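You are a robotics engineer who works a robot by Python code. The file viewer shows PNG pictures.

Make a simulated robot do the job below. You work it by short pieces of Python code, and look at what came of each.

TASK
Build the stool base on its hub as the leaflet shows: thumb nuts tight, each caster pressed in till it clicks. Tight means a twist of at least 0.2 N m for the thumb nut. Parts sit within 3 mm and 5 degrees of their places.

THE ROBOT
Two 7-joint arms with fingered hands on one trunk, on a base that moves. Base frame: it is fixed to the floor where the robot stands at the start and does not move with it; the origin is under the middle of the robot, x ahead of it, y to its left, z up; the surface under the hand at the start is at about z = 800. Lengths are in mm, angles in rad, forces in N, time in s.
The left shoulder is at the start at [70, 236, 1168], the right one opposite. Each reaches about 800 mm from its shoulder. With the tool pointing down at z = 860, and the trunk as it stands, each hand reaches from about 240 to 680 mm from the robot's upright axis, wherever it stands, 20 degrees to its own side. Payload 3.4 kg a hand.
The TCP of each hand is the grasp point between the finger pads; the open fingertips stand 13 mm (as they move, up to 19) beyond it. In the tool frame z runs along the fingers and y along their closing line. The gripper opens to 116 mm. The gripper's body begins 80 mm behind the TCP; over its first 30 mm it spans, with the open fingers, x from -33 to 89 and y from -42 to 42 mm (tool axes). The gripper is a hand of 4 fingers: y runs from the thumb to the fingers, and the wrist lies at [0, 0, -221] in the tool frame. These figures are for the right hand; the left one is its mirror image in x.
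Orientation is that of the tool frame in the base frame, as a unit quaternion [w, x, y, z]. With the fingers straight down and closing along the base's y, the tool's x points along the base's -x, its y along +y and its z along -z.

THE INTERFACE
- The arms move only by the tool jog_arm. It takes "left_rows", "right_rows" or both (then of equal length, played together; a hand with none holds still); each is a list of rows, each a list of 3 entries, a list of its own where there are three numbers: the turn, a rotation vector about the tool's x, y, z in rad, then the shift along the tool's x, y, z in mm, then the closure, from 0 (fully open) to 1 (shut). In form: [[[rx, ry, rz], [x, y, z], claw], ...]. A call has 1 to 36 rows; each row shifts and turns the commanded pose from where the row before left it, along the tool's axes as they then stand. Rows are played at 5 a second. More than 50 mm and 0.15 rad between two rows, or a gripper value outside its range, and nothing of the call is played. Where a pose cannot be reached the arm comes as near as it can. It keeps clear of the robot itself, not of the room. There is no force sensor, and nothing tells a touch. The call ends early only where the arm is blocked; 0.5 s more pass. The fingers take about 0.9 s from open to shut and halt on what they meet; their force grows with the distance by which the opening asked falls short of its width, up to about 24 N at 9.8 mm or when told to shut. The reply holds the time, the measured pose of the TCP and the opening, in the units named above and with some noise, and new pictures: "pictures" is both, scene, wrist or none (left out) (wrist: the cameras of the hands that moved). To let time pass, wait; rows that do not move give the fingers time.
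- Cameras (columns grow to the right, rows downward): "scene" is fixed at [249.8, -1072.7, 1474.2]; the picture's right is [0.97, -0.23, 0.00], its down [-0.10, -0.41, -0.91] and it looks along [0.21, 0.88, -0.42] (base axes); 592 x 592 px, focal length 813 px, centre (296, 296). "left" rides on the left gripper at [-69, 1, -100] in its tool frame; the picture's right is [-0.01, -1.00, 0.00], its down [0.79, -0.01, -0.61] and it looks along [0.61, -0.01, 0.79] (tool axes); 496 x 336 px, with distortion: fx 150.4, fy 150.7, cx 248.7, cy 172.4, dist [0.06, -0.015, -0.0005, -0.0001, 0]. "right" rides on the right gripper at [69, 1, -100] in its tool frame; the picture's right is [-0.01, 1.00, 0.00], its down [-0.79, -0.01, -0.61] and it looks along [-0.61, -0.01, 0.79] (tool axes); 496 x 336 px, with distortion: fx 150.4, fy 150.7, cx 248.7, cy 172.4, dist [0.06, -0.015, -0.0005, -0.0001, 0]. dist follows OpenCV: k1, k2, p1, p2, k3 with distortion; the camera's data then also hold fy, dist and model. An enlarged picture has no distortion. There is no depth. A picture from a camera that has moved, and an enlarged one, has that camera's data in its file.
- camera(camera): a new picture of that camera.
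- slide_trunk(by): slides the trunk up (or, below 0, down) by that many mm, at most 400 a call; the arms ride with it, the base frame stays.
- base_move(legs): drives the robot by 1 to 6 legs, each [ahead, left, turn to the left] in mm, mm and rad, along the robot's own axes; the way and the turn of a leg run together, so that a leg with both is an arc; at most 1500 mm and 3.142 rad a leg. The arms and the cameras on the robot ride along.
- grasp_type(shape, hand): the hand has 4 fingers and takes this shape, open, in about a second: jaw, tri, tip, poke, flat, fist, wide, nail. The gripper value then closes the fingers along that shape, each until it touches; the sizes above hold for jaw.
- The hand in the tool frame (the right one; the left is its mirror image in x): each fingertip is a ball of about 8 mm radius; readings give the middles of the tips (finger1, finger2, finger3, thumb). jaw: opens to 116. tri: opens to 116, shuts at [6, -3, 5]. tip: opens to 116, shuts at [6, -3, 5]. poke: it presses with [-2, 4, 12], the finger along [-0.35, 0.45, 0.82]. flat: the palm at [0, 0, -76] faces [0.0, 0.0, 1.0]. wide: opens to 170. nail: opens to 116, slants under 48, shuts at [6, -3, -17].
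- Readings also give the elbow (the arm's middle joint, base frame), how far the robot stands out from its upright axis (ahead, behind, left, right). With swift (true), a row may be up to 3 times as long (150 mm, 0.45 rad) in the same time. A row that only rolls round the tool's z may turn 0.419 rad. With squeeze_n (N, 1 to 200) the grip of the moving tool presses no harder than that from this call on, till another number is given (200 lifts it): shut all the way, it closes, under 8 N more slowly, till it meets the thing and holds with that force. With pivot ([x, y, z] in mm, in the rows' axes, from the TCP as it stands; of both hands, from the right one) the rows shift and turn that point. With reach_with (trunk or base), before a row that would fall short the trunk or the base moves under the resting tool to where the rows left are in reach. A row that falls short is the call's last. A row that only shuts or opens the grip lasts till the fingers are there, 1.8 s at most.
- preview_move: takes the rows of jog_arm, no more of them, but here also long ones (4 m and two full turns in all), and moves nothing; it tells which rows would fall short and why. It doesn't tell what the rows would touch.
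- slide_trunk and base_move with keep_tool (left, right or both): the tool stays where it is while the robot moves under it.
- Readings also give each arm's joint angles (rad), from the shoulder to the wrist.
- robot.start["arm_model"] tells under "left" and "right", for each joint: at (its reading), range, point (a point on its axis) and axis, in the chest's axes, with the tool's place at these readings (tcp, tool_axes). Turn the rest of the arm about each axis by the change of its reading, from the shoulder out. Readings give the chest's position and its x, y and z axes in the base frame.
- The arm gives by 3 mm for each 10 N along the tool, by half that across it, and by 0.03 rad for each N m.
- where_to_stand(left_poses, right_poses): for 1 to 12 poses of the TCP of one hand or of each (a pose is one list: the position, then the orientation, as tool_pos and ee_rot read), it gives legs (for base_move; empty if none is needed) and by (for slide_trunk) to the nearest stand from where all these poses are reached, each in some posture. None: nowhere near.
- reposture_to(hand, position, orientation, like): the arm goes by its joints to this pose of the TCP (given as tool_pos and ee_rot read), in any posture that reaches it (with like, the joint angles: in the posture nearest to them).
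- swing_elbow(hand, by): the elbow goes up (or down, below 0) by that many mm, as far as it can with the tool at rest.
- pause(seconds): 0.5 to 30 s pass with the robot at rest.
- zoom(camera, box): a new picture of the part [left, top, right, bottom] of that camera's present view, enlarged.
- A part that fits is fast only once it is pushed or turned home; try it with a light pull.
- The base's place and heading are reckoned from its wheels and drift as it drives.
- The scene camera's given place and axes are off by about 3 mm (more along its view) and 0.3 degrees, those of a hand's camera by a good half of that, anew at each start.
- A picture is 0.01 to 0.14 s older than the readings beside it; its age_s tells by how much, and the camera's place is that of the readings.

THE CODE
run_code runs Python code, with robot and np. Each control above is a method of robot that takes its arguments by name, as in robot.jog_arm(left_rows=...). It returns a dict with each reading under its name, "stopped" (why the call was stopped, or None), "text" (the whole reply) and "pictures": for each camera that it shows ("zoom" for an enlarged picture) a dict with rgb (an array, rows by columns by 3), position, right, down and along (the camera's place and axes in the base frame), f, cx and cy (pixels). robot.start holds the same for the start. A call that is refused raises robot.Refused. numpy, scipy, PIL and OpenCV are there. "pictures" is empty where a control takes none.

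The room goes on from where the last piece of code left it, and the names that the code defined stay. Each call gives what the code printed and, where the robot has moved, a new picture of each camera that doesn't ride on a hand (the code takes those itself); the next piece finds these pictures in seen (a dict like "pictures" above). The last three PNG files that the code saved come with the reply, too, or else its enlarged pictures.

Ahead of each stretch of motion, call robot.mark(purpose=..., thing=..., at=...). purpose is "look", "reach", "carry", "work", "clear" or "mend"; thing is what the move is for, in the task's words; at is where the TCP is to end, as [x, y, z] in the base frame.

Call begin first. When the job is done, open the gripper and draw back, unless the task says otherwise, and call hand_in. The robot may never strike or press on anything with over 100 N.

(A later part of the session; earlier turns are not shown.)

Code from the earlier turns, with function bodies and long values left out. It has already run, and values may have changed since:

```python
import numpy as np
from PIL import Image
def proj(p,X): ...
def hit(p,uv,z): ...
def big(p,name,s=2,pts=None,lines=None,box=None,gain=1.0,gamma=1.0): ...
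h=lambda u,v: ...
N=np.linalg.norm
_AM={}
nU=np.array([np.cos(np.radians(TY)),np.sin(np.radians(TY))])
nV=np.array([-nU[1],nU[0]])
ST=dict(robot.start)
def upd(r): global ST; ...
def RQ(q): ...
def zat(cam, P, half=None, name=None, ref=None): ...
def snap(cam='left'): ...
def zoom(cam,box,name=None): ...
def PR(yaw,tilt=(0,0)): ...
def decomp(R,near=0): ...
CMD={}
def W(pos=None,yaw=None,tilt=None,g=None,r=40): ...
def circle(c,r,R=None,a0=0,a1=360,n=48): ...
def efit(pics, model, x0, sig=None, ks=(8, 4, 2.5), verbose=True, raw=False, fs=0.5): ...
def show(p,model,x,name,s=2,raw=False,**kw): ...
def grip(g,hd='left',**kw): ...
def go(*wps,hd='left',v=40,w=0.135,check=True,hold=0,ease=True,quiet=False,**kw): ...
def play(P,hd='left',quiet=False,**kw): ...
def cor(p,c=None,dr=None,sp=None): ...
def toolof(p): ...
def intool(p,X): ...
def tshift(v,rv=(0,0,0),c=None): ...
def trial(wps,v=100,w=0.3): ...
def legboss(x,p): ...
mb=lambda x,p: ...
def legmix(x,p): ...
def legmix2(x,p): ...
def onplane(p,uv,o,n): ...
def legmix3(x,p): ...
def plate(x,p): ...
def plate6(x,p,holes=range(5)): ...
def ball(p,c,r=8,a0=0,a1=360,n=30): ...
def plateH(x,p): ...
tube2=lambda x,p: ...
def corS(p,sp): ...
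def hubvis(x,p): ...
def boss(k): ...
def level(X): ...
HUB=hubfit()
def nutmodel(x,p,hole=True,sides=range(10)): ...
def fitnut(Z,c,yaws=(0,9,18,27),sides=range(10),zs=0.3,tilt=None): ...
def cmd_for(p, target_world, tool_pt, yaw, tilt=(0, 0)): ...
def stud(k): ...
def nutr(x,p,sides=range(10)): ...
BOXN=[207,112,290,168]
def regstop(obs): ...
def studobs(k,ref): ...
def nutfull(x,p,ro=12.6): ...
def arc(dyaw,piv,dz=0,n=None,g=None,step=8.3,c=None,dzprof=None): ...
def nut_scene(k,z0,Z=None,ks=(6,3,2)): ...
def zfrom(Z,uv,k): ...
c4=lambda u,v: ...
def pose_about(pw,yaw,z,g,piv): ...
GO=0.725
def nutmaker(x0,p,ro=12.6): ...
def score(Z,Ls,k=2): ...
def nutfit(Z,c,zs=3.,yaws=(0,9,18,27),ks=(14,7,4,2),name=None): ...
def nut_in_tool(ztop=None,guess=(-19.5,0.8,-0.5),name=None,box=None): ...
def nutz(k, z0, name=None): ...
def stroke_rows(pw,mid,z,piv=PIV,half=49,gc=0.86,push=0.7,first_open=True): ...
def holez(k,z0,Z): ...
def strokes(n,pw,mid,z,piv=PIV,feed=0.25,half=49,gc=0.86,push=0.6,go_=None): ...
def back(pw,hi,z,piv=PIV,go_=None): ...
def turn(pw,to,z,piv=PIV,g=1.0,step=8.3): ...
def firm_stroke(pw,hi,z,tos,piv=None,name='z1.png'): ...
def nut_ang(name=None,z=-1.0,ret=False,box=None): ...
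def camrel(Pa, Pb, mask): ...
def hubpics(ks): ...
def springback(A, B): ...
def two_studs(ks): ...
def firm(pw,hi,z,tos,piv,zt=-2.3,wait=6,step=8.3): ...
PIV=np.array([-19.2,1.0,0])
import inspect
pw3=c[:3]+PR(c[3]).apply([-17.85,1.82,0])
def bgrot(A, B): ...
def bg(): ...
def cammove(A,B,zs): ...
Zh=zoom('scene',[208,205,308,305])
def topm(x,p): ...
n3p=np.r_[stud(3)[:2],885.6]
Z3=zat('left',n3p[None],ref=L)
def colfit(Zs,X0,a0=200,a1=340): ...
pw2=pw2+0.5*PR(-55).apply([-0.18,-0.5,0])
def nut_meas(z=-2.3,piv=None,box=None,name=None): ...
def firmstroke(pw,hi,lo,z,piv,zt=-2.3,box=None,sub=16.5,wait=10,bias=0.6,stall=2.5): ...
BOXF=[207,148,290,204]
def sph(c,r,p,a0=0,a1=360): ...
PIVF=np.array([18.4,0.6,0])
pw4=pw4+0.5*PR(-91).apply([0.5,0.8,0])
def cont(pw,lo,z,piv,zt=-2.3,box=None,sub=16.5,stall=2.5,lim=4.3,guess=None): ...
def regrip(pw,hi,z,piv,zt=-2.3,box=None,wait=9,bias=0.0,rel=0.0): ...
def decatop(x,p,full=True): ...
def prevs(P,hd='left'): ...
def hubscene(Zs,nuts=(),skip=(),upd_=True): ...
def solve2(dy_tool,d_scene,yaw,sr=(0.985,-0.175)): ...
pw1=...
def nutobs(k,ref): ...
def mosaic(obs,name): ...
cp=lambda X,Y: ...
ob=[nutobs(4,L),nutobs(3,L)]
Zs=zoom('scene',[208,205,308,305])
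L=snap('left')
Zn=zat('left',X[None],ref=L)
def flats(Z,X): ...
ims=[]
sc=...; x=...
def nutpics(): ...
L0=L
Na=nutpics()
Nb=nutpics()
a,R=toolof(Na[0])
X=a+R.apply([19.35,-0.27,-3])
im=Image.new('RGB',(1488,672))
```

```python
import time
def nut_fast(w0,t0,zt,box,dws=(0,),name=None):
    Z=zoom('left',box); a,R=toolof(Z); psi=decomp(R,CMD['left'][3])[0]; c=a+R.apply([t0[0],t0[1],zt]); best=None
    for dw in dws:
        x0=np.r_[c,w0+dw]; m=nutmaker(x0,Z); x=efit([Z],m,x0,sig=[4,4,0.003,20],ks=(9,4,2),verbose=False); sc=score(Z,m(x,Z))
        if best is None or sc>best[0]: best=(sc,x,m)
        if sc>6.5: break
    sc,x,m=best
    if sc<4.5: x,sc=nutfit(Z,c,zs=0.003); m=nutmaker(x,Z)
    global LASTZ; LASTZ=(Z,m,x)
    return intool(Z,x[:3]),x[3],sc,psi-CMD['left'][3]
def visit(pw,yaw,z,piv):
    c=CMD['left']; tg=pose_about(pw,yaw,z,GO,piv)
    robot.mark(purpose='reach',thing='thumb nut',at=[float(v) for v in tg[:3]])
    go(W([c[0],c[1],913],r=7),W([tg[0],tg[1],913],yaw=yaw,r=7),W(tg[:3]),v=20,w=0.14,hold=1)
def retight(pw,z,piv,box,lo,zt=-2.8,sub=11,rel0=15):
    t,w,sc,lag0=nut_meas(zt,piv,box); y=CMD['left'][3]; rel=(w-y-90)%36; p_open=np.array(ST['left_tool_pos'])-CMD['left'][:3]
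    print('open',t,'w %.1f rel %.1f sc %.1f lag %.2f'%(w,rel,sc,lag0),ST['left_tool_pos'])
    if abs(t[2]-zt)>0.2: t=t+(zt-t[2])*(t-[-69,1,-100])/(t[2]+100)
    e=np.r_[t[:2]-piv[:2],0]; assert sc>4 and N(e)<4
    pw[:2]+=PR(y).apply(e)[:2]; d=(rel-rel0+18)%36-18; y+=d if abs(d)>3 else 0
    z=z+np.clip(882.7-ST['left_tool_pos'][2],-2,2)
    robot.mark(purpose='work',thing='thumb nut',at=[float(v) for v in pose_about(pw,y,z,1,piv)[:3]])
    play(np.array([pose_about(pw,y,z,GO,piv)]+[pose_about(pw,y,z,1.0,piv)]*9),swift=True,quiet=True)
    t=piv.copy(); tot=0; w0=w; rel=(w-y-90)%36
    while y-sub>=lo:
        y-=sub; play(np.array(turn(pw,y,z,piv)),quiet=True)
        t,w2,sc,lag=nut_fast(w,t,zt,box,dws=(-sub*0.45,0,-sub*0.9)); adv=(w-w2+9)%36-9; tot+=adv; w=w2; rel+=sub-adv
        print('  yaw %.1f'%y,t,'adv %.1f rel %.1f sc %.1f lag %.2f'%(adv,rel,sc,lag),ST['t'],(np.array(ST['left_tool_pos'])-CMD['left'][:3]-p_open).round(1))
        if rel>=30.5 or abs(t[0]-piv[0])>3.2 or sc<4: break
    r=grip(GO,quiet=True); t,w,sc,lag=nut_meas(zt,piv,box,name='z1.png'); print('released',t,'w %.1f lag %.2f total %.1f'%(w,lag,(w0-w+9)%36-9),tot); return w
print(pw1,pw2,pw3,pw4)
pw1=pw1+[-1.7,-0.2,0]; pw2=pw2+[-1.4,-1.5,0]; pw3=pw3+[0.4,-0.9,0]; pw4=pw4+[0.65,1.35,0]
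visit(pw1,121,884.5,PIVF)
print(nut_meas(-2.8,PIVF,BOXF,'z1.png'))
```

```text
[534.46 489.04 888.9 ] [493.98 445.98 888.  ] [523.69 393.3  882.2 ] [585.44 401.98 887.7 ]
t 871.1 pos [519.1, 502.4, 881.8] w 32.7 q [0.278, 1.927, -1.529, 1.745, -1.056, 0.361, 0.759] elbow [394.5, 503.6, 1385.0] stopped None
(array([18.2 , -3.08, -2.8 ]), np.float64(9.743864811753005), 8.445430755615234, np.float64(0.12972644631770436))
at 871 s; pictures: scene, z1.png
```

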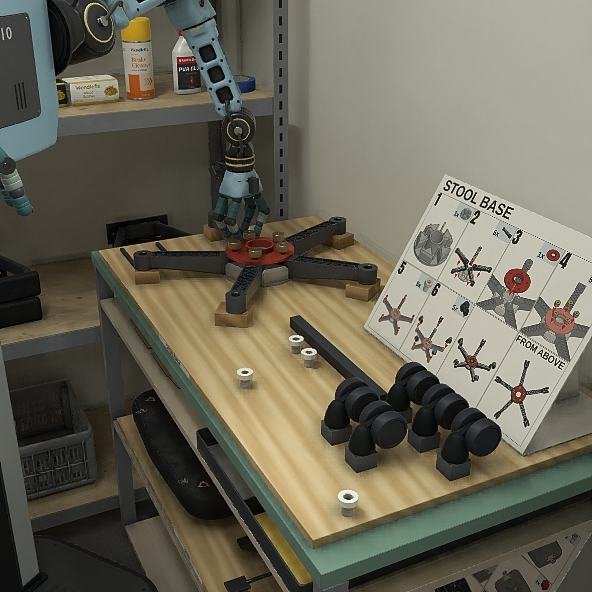

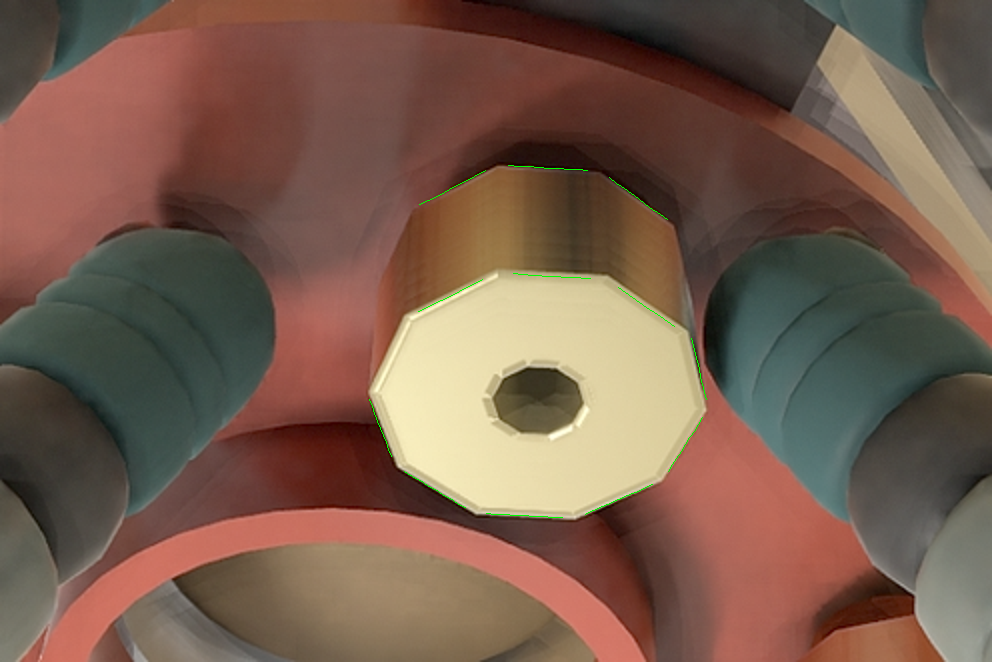

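```python
WF={}
WF[1]=retight(pw1,884.5,PIVF,BOXF,lo=60)
```

```text
open [18.2  -3.08 -2.8 ] w 9.8 rel 14.8 sc 8.3 lag 0.13 [519.1, 502.4, 881.8]
  yaw 110.0 [17.91  0.65 -2.8 ] adv 5.3 rel 20.5 sc 6.3 lag 0.52 878.9 [-0.5  2.1  1.8]
  yaw 99.0 [17.99  0.34 -2.8 ] adv 5.8 rel 25.8 sc 6.1 lag 0.26 879.8 [0.7 2.  1.7]
  yaw 88.0 [17.5  0.2 -2.8] adv 6.7 rel 30.0 sc 6.0 lag 0.63 880.8 [0.5 0.7 1. ]
  yaw 77.0 [21.28  0.44 -2.81] adv 1.0 rel 40.0 sc 5.3 lag 0.18 881.8 [1.5 6.2 0.7]
[[-18.7, 23.6, 5.0], [19.1, 24.8, 5.4], [18.8, -24.0, 5.3], [-18.8, -24.1, 5.0]]
released [17.67  0.79 -2.8 ] w 28.1 lag -0.06 total 17.7 18.748463130625865
at 883 s; pictures: scene, z1.png
```

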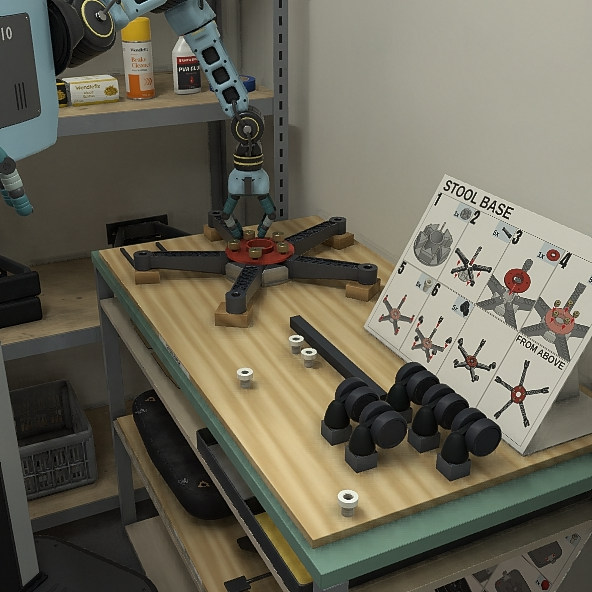

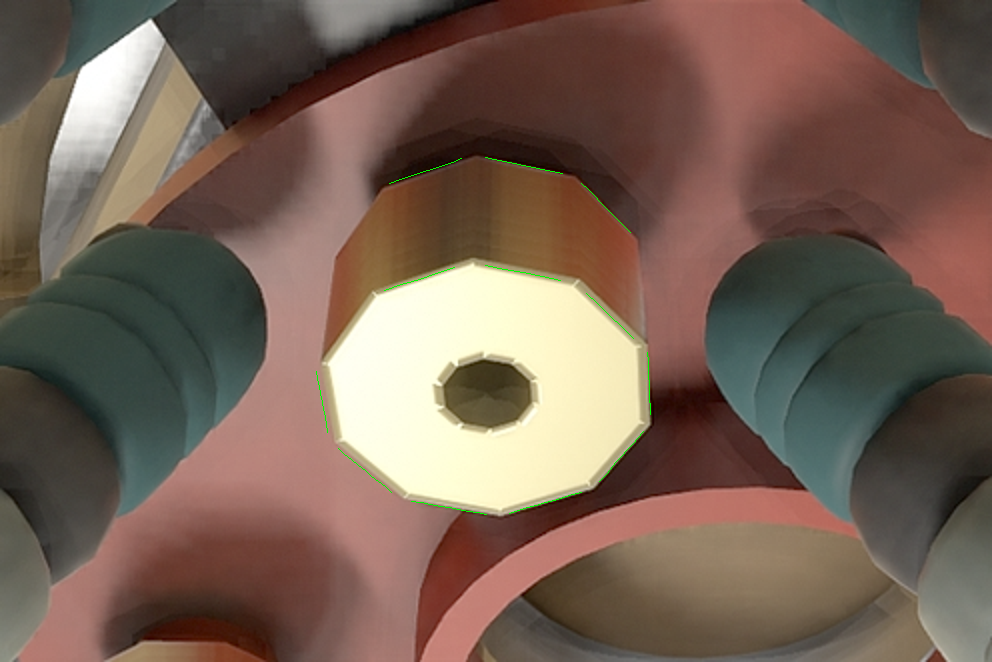

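```python
def visit(pw,yaw,z,piv,g=0.69):
    c=CMD['left']; tg=pose_about(pw,yaw,z,GO,piv)
    robot.mark(purpose='reach',thing='thumb nut',at=[float(v) for v in tg[:3]])
    go(W([c[0],c[1],913],r=7),W([tg[0],tg[1],913],yaw=yaw,g=g,r=7),W(tg[:3]),v=20,w=0.14,hold=1)
src=inspect.getsource(retight).replace('rel>=30.5','rel>=29'); exec(src)
visit(pw2,10,884.5,PIV)
WF[2]=retight(pw2,884.5,PIV,BOXN,lo=-56)
```

```text
t 886.1 pos [470.0, 438.2, 882.7] w 35.0 q [0.33, 1.957, -1.541, 2.04, -1.787, 0.365, -0.408] elbow [387.1, 504.8, 1391.3] stopped None
open [-23.31   1.18  -2.8 ] w 4.1 rel 12.1 sc 5.0 lag -0.03 [470.0, 438.2, 882.7]
Traceback (most recent call last):
  File "code177", line 7, in <module>
    WF[2]=retight(pw2,884.5,PIV,BOXN,lo=-56)
          ~~~~~~~^^^^^^^^^^^^^^^^^^^^^^^^^^^
AssertionError
at 886 s; pictures: scene, 1066_zoom.png
```

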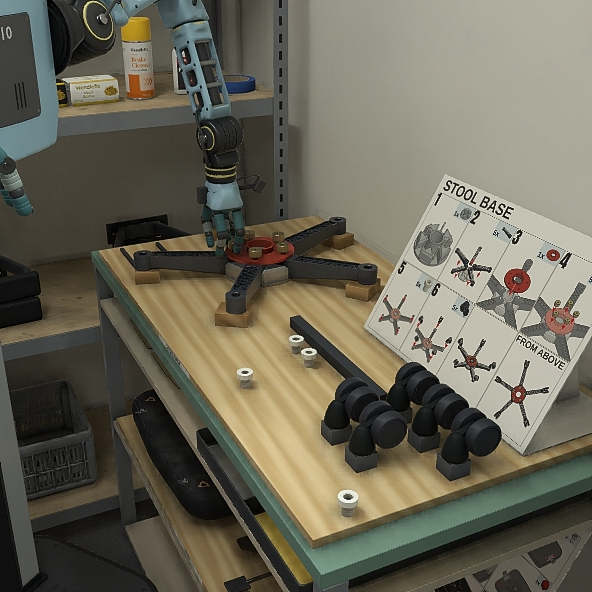

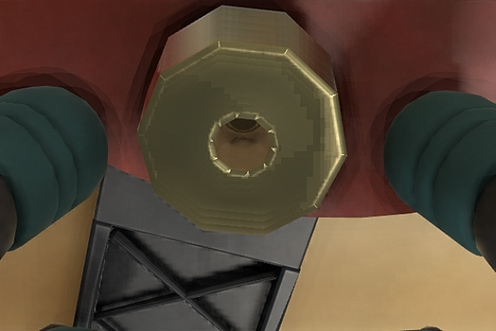

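```python
exec(src.replace('N(e)<4','N(e)<6'))
WF[2]=retight(pw2,884.5,PIV,BOXN,lo=-56)
```

```text
open [-23.32   1.17  -2.8 ] w 4.0 rel 12.0 sc 4.9 lag -0.03 [470.0, 438.2, 882.7]
  yaw -1.0 [-19.59   1.03  -2.8 ] adv 0.6 rel 22.4 sc 8.1 lag 0.33 889.5 [-0.1  0.8 -0.9]
  yaw -12.0 [-19.49   1.01  -2.8 ] adv 5.6 rel 27.8 sc 7.7 lag 0.55 890.6 [ 0.  -0.6 -1.2]
  yaw -23.0 [-19.24   0.72  -2.8 ] adv 6.8 rel 32.0 sc 6.7 lag 0.60 891.9 [ 0.9 -0.4 -0.1]
[[-18.2, 24.6, 4.3], [19.9, 22.8, 3.8], [18.5, -23.8, 4.5], [-19.1, -24.3, 3.6]]
released [-19.72   0.45  -2.8 ] w 28.1 lag 0.03 total 11.9 12.961362029064052
at 893 s; pictures: scene, z1.png
```

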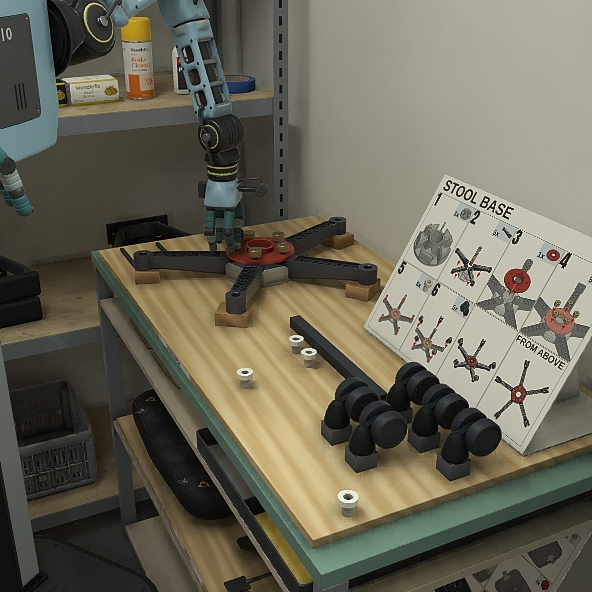

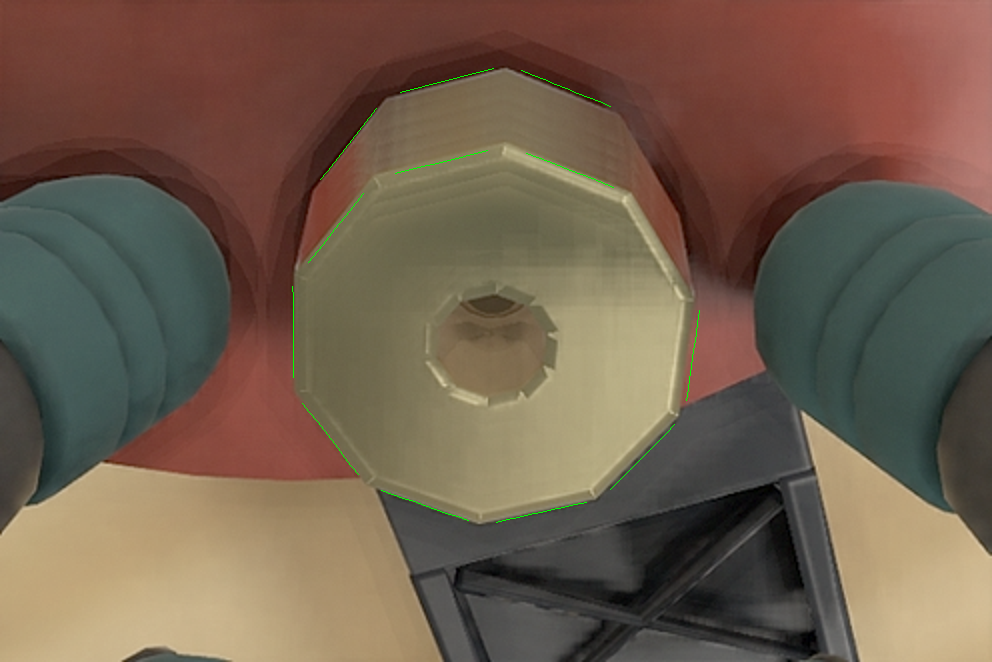

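```python
visit(pw3+[1.5,0,0],90,884.5,PIV)
pw3=pw3+[1.5,0,0]
WF[3]=retight(pw3,884.5,PIV,BOXN,lo=20)
```

```text
t 897.4 pos [522.9, 371.2, 882.2] w 36.3 q [0.368, 1.803, -1.325, 1.95, -1.731, 0.614, 1.009] elbow [406.5, 499.6, 1354.2] stopped None
open [-19.16  -0.4   -2.8 ] w 14.5 rel 14.5 sc 7.3 lag -0.06 [522.9, 371.2, 882.2]
  yaw 79.0 [-19.66   0.67  -2.8 ] adv 3.4 rel 22.1 sc 5.5 lag 0.30 901.0 [ 0.7 -0.3  0.8]
  yaw 68.0 [-19.53   0.64  -2.8 ] adv 7.3 rel 25.8 sc 5.4 lag 0.33 902.0 [ 0.1  0.3 -0.2]
  yaw 57.0 [-19.4    0.58  -2.8 ] adv 6.6 rel 30.2 sc 5.5 lag 0.56 903.0 [0.5 1.1 0.7]
[[-18.9, 23.8, 3.6], [18.4, 24.8, 4.8], [18.1, -23.6, 4.4], [-18.8, -23.6, 4.6]]
released [-19.99   0.84  -2.8 ] w 34.7 lag 0.07 total 15.8 17.274360129452305
at 904 s; pictures: scene, z1.png
```

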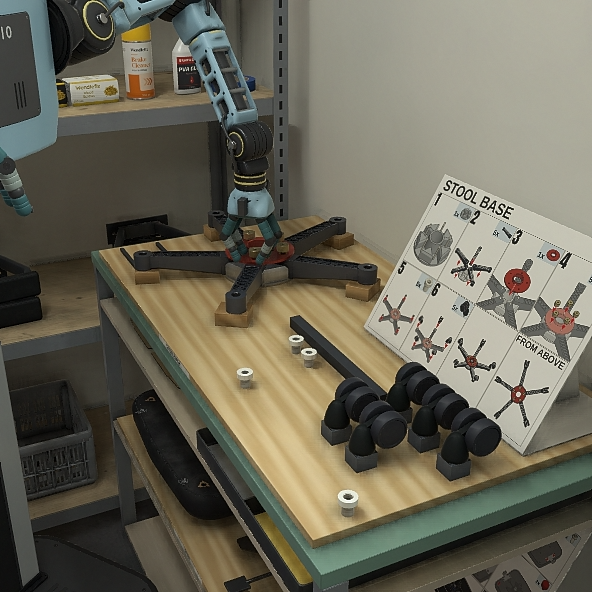

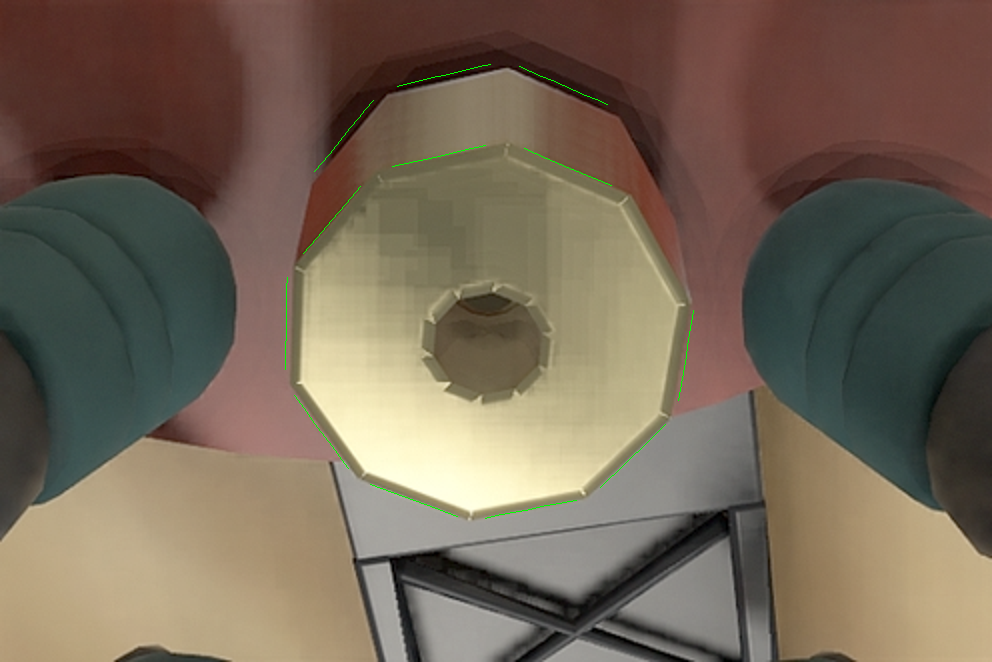

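```python
visit(pw4,-22,884.5,PIVF)
WF[4]=retight(pw4,884.5,PIVF,BOXF,lo=-90)
```

```text
t 907.6 pos [599.0, 395.3, 884.0] w 35.7 q [0.365, 1.698, -1.21, 1.62, -1.438, 0.73, -1.321] elbow [420.6, 497.6, 1329.5] stopped None
open [16.78  3.43 -2.82] w 9.5 rel 13.5 sc 5.8 lag 0.00 [599.0, 395.3, 884.0]
  yaw -33.0 [20.09  0.81 -2.8 ] adv 4.9 rel 19.6 sc 6.5 lag 0.45 915.4 [ 0.4 -0.7 -2. ]
  yaw -44.0 [20.18  0.73 -2.8 ] adv 6.3 rel 24.4 sc 6.2 lag 0.33 916.3 [ 1.  -0.5  0.6]
  yaw -55.0 [23.02  0.72 -2.82] adv 4.2 rel 31.2 sc 6.3 lag 0.28 917.3 [ 2.4 -2.4 -0.5]
[[-19.1, 23.7, 4.9], [18.8, 23.9, 5.0], [19.3, -24.2, 4.4], [-19.2, -24.1, 5.0]]
released [19.63  0.68 -2.81] w 30.3 lag 0.29 total 15.2 15.302793813107124
at 918 s; pictures: scene, z1.png
```

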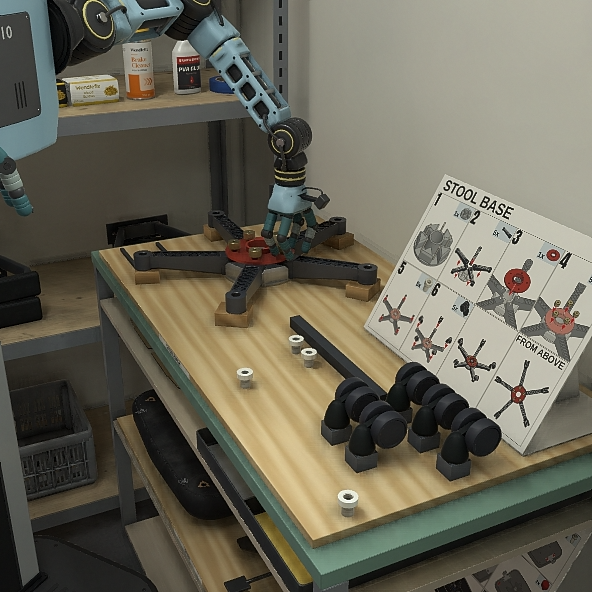

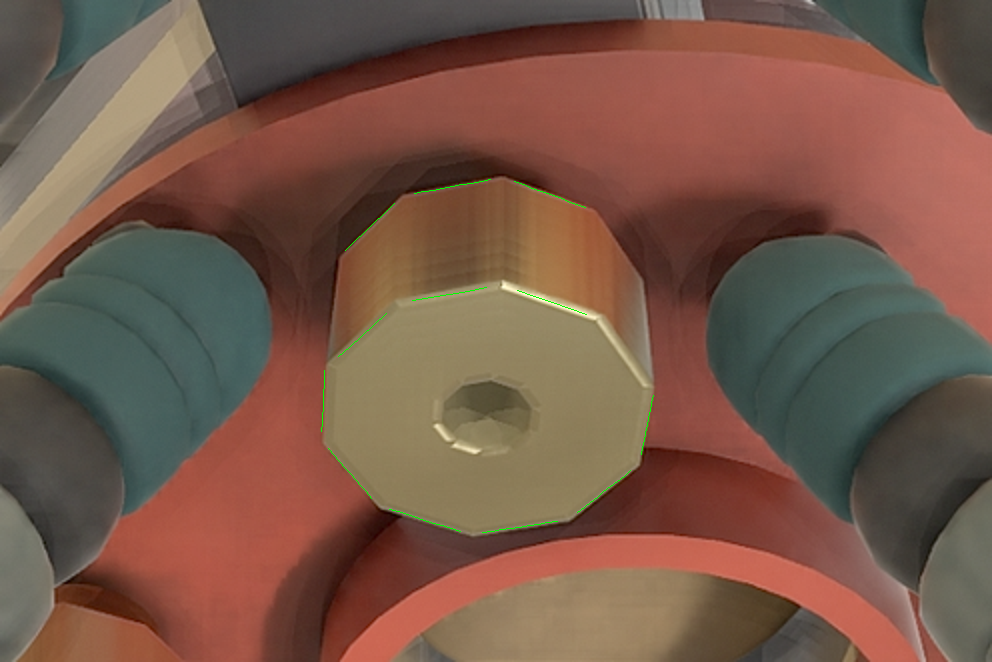

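```python
WF[0]=30.3; print(WF)
Zl=zoom('scene',[365,250,485,370]); big(Zl,'z1.png',2,gamma=1.0)
Zs=zoom('scene',[225,300,335,410]); 
SL={1:np.array([424.9,1.4,840.4]),2:np.array([529.0,88.2,840.4]),3:np.array([537.7,39.1,840.4]),4:np.array([488.4,-322.8,840.4]),5:np.array([848.6,211.0,840.4])}
big(cor(Zs),'z2.png',2,lines=[circle(SL[k],12.55) for k in (1,2,3)]+[circle(SL[k]-[0,0,25.6],8,a0=180,a1=350) for k in (1,2,3)],gamma=0.8)
print(robot.start['arm_model']['left'].keys() if isinstance(robot.start['arm_model']['left'],dict) else robot.start['arm_model']['left'])
print(_AM['left'][1],_AM['left'][5],ST['chest position'])
```

```text
{1: np.float64(28.1050906559491), 2: np.float64(28.068796678927853), 3: np.float64(34.72513526358889), 4: np.float64(30.31267486993483), 0: 30.3}
dict_keys(['at', 'range', 'point', 'axis', 'slides', 'tcp', 'tool_axes'])
[[ 67.5 167.6   0.5]
 [ 67.5 234.5   0.6]
 [ 52.5 307.6  34.7]
 [ 45.1 480.4 121.7]
 [141.9 451.2 128.2]
 [318.1 344.8 112.7]
 [318.2 344.9  57.7]] [[-1.15  2.97]
 [-0.4   2.57]
 [-2.57  2.57]
 [ 0.03  2.51]
 [-2.86  2.86]
 [-2.01  2.01]
 [-3.    3.  ]] [16.8, 170.0, 1319.7]
at 918 s; pictures: z1.png, z2.png
```

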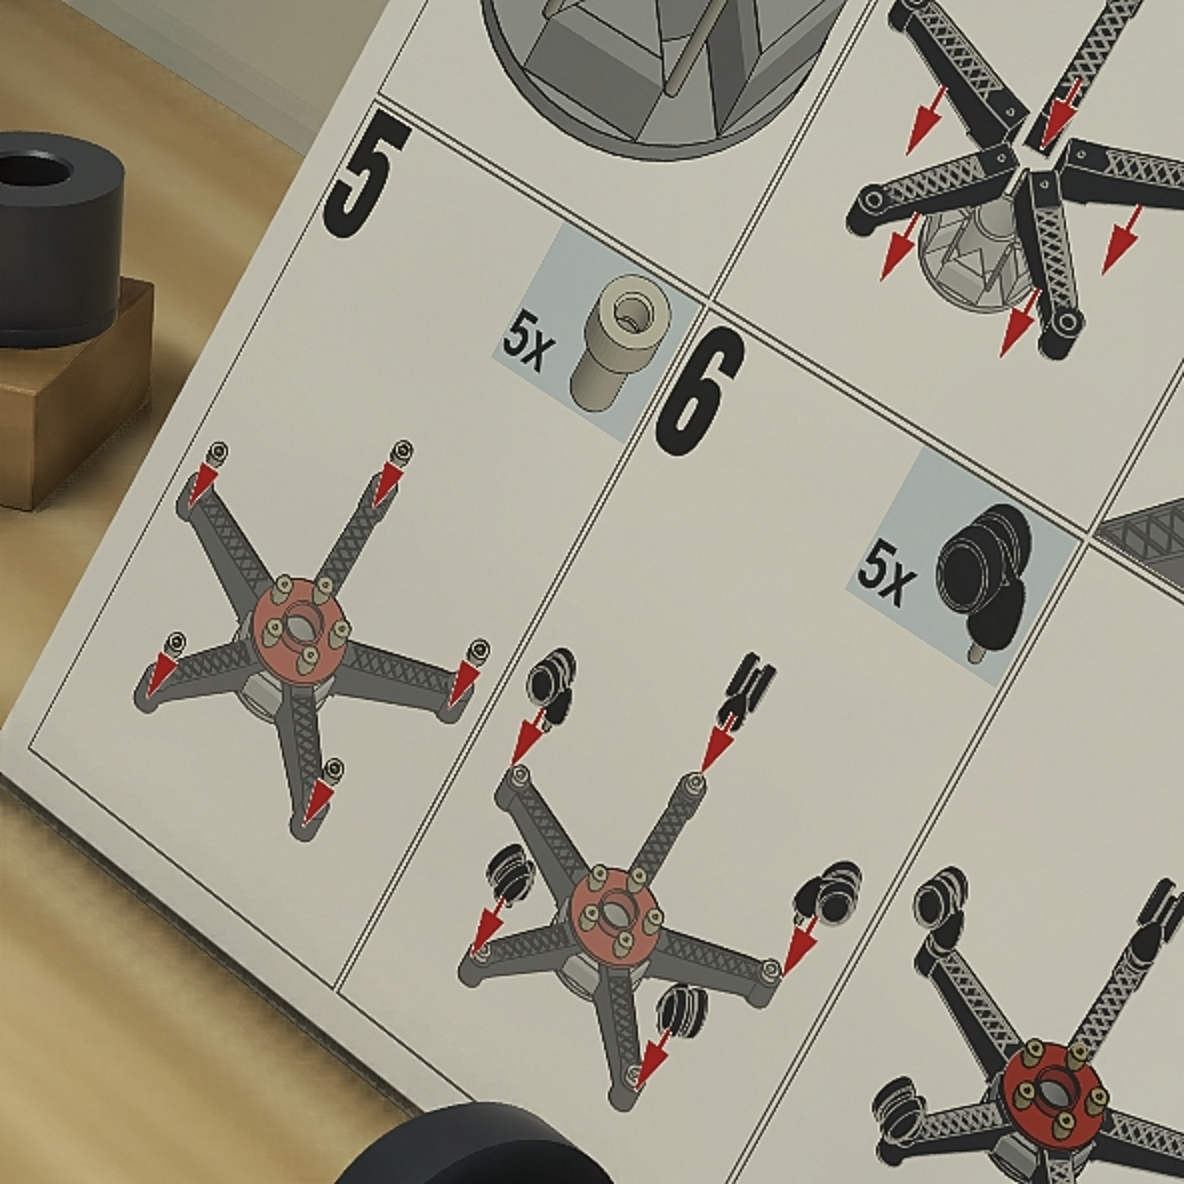

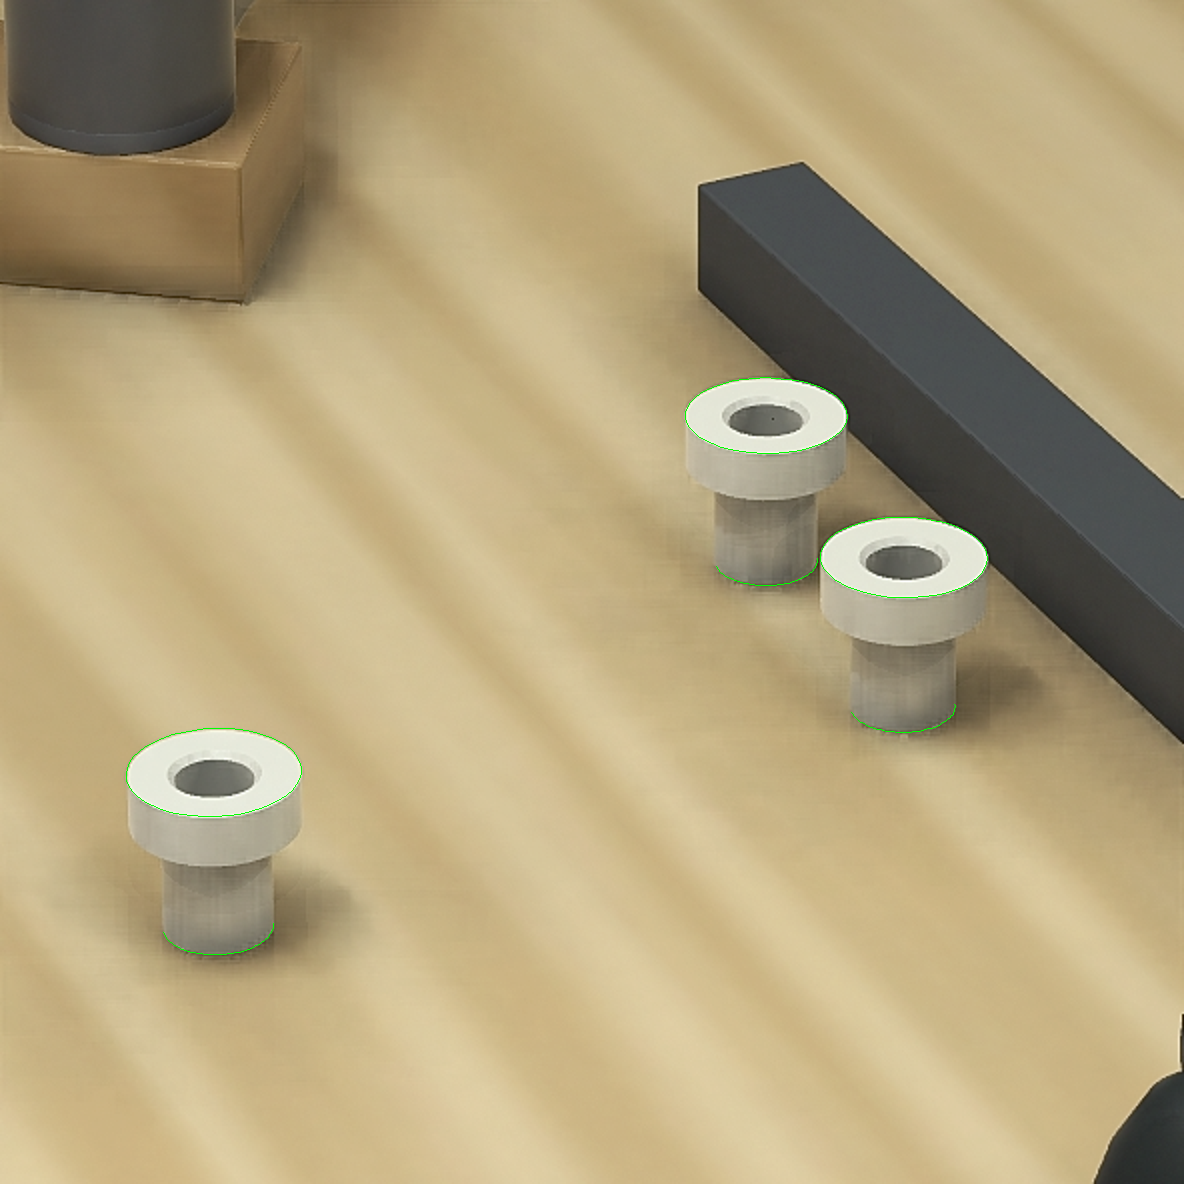

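```python
uvf=lambda P:np.array([P[:2]@nU[:2],P[:2]@nV[:2]])
b1=hit(cor(Zs),h(699,290),814.8); b2=hit(cor(Zs),h(1183,742),814.8); print(uvf(b1),uvf(b2),[uvf(SL[k]) for k in (1,2,3,4,5)])
for z in (831,832,833): print(z,uvf(hit(cor(Zs),h(699,185),z)),uvf(hit(cor(Zs),h(803,162),z)))
print([uvf(boss(k)).round() for k in range(5)])
c=CMD['left']; print(c)
for yaw in (13,-10,35):
  for piv in (PIV,PIVF):
    a=pose_about(SL[2]+[2,1.5,0],yaw,885,0.7,piv); b=pose_about(boss(3)+[2,1.5,0],yaw,905,0.7,piv)
    print(yaw,piv[0],trial([W([c[0],c[1],915],r=20),W([a[0],a[1],915],yaw=yaw,r=20),W([a[0],a[1],842],r=0),W([a[0],a[1],915],r=20),W([b[0],b[1],915],r=0),W([b[0],b[1],880])],v=45,w=0.14))
```

```text
[568.27  53.5 ] [ 564.92 -112.64] [array([414.16, -94.94]), array([535.22, -33.99]), array([532.57, -83.79]), array([ 402.53, -425.1 ]), array([874.34,  13.17])]
831 [571.21  59.26] [590.55  59.06]
832 [570.29  57.46] [589.6   57.26]
833 [569.37  55.66] [588.65  55.46]
[array([851., 375.]), array([627., 537.]), array([404., 374.]), array([490., 112.]), array([766., 112.])]
[598.72 389.93 883.2  -55.     0.     0.     0.72]
13 -19.2 (17, 'every row is in reach')
13 18.4 (16, 'every row is in reach')
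-10 -19.2 (15, 'every row is in reach')
-10 18.4 (15, 'every row is in reach')
35 -19.2 (19, 'every row is in reach')
35 18.4 (19, 'every row is in reach')
at 918 s; pictures: scene
```

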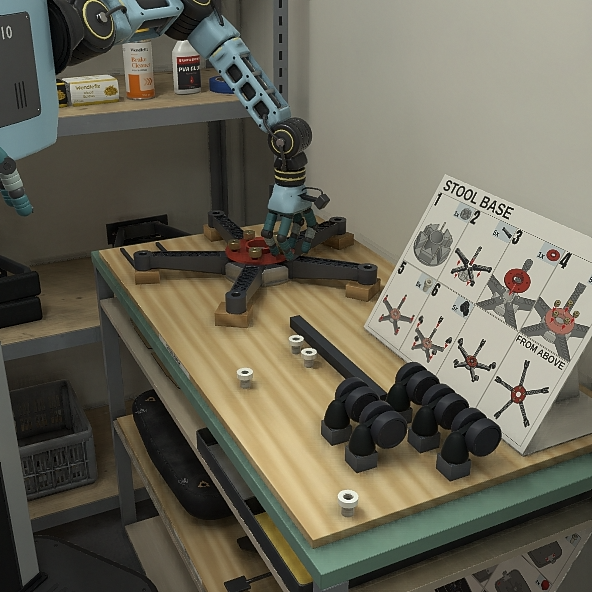

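```python
GS=0.71
def slv(x,p): return [circle(x[:3],12.5,n=60),circle(x[:3],6.9,n=30)]
def slvfit(Z,c,zs=0.003,name=None,ks=(12,6,3,2),rfree=False):
    x=efit([Z],slv,np.array(c,float),sig=[4,4,zs],ks=ks,verbose=False); sc=score(Z,slv(x,Z))
    if name: show(Z,slv,x,name,gamma=0.9)
    return x,sc
hov=pose_about(SL[2]+[2,1.5,0],-20,875,GS,PIV); c=CMD['left']
robot.mark(purpose='reach',thing='sleeve',at=[float(hov[0]),float(hov[1]),841.0])
go(W([c[0],c[1],918],r=15),W([hov[0],hov[1],905],yaw=-20,g=GS,r=25),W(hov[:3]),v=38,hold=1)
L=snap('left'); big(L,'l.png',2)
Zn=zat('left',SL[2][None],ref=L); x,sc=slvfit(Zn,SL[2],name='z1.png'); print(x,sc,intool(Zn,x))
Zs=zoom('scene',[208,205,308,305]); hubscene(Zs,nuts=(0,1,2,3,4)); ZREF=Zs; big(Zs,'z2.png',2,gamma=0.7)
```

```text
t 921.2 pos [510.2, 93.3, 874.2] w 32.9 q [0.602, 0.984, -1.072, 1.763, -2.128, 1.326, -0.457] elbow [450.1, 381.2, 1182.1] stopped None
[529.73  88.83 840.4 ] 8.467377662658691 [-20.15   4.11  35.5 ]
0 [  0.76 885.31]
1 [  0.03 885.76]
2 [ -0.12 885.63]
3 [ -0.39 885.74]
4 [  1.35 885.2 ]
hub [542.61 436.18  31.05] 6.5061960105532535
at 921 s; pictures: scene, l.png, z1.png, z2.png
```

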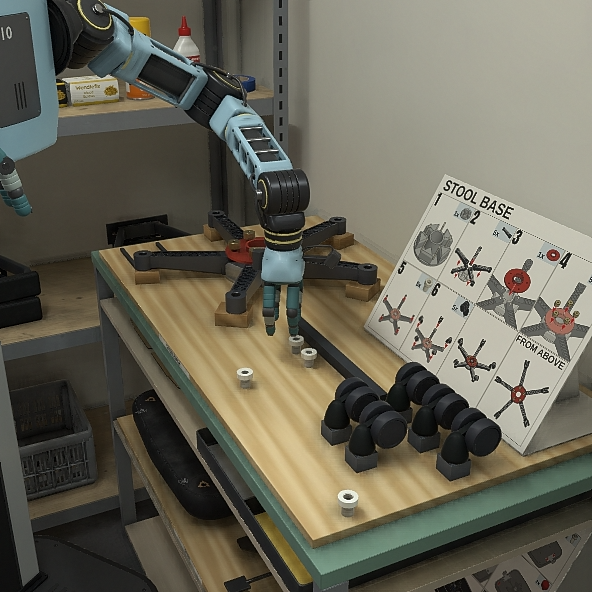

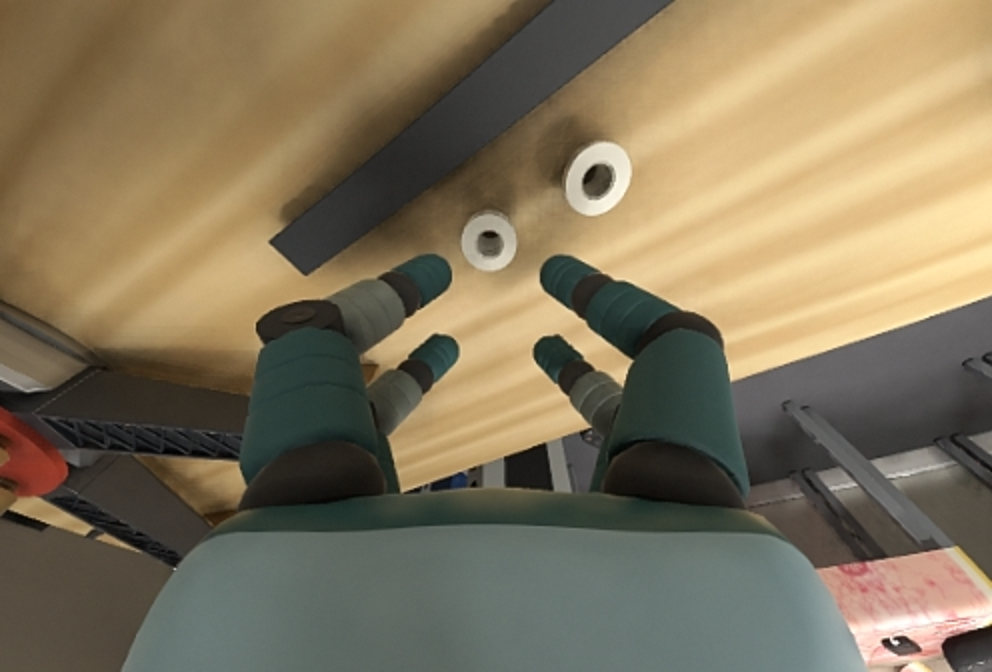

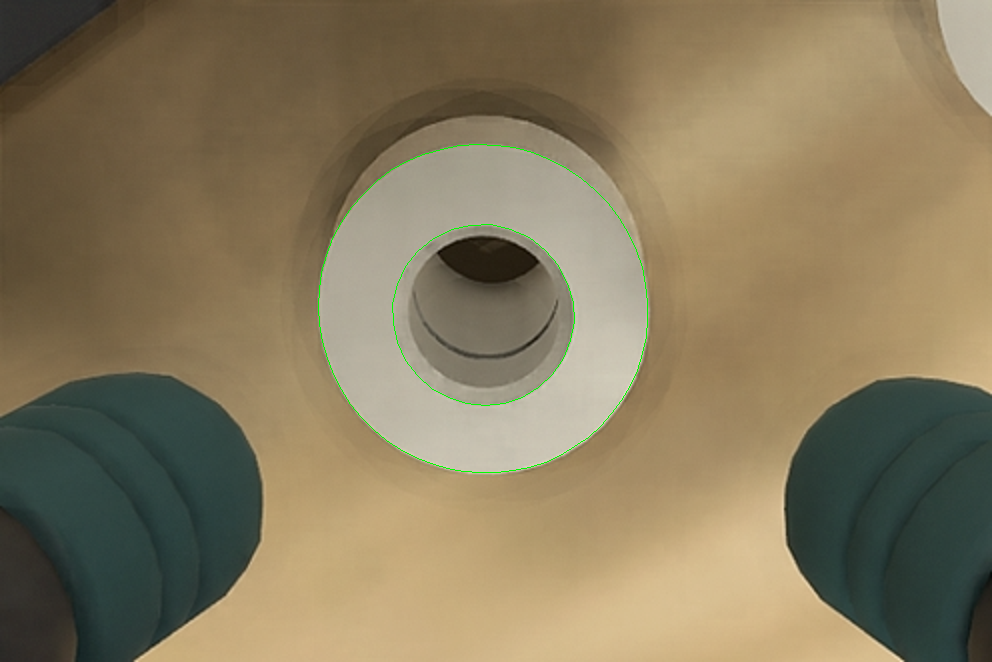

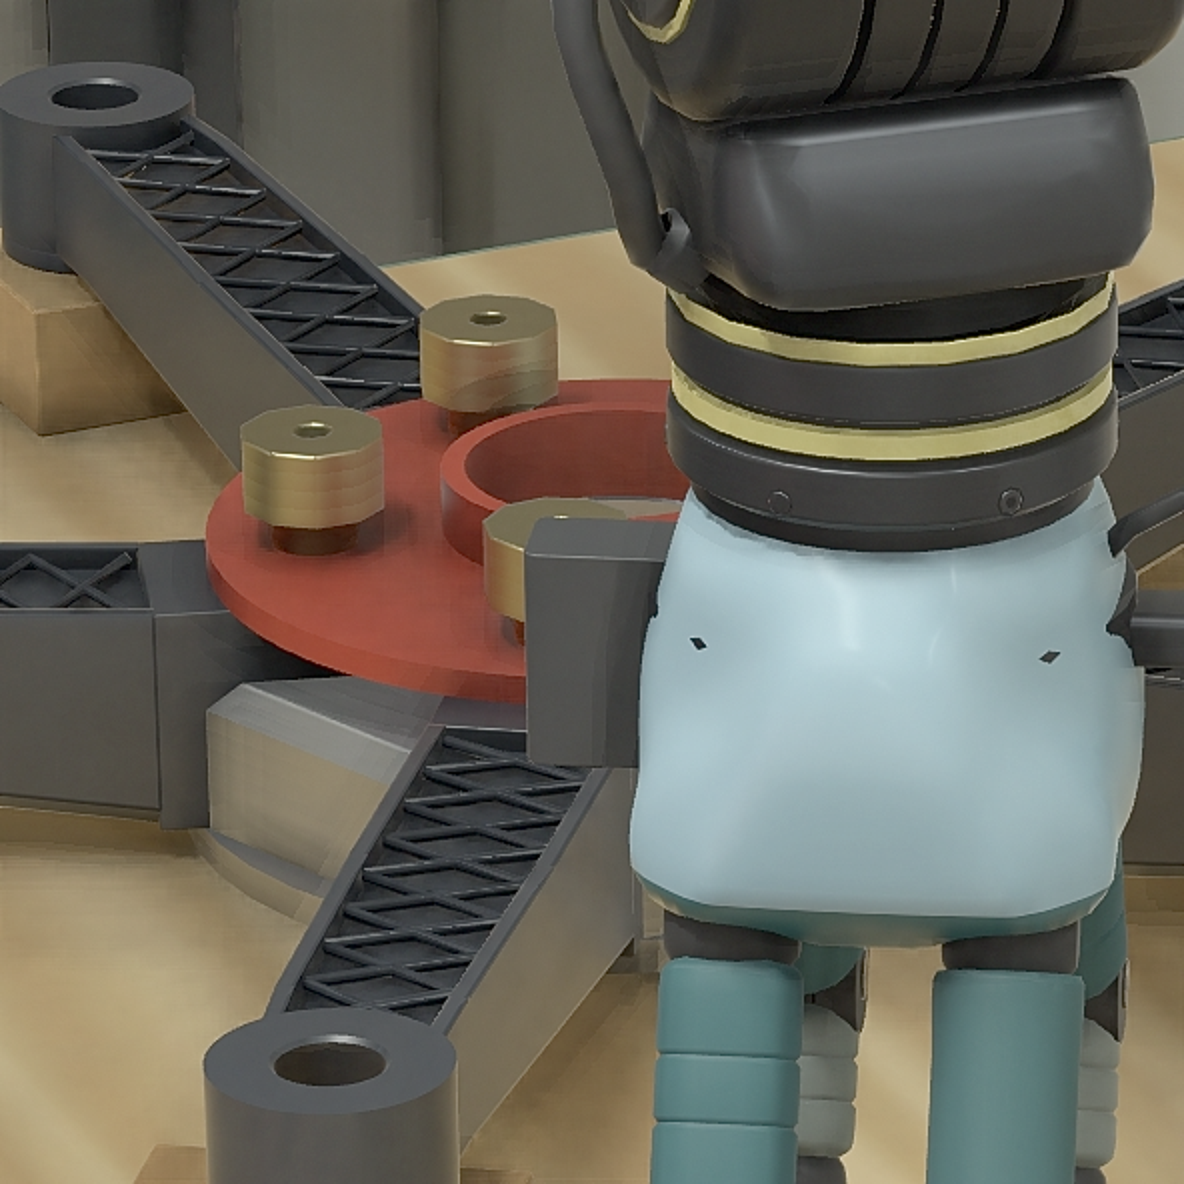

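```python
HUB[0],HUB[1],HUB[3]=542.36,436.56,31.23
def bossm(x,p): return [circle([x[0],x[1],x[2]],19,n=72)]
def bossscene(k,name=None,c=None):
    c=np.r_[boss(k)[:2],870.6] if c is None else c; Z=zat('scene',c[None])
    x=efit([Z],bossm,c,sig=[5,5,0.003],ks=(8,5,3,2),verbose=False); sc=score(Z,bossm(x,Z))
    if name:
        u,v=proj(cor(Z),x)[0].astype(int); big(cor(Z),name,5,box=(u-100,v-90,u+100,v+70),gamma=0.6,lines=bossm(x,Z)+[circle(x,8),circle(x,9.3)])
    return x,sc
BS={}
for k in (1,2,3,4):
    BS[k],sc=bossscene(k,'z2.png' if k==3 else None); print(k,BS[k],BS[k]-boss(k),sc)
t=intool(Zn,x); pos,yaw,tl=tshift(t-PIV-[0,0,1.0]); print(pos)
go(W([pos[0],pos[1],858],r=6),W(pos),v=16,hold=1)
ZN=zoom('left',BOXN); a,R=toolof(ZN); x,sc=slvfit(ZN,a+R.apply(PIV+[0,0,1]),zs=3,name='z1.png'); print(x,sc,intool(ZN,x))
```

```text
1 [489.79 666.55 870.6 ] [ 1.21  1.23 -0.9 ] 8.39135456085205
2 [308.89 456.05 870.6 ] [ 0.71 -0.05 -0.9 ] 8.328876495361328
3 [452.37 220.52 870.6 ] [ 0.96  0.65 -0.9 ] 6.985071182250977
4 [720.38 283.51 870.6 ] [ 0.05  0.41 -0.9 ] 9.375001907348633
[514.57  97.92 840.5 ]
t 922.4 pos [513.0, 95.4, 839.2] w 32.9 q [0.569, 0.935, -1.1, 1.663, -2.164, 1.25, -0.489] elbow [447.5, 374.3, 1170.5] stopped None
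[528.78  88.48 840.12] 6.642293453216553 [-19.55   1.47  -0.23]
at 922 s; pictures: scene, z2.png, z1.png
```

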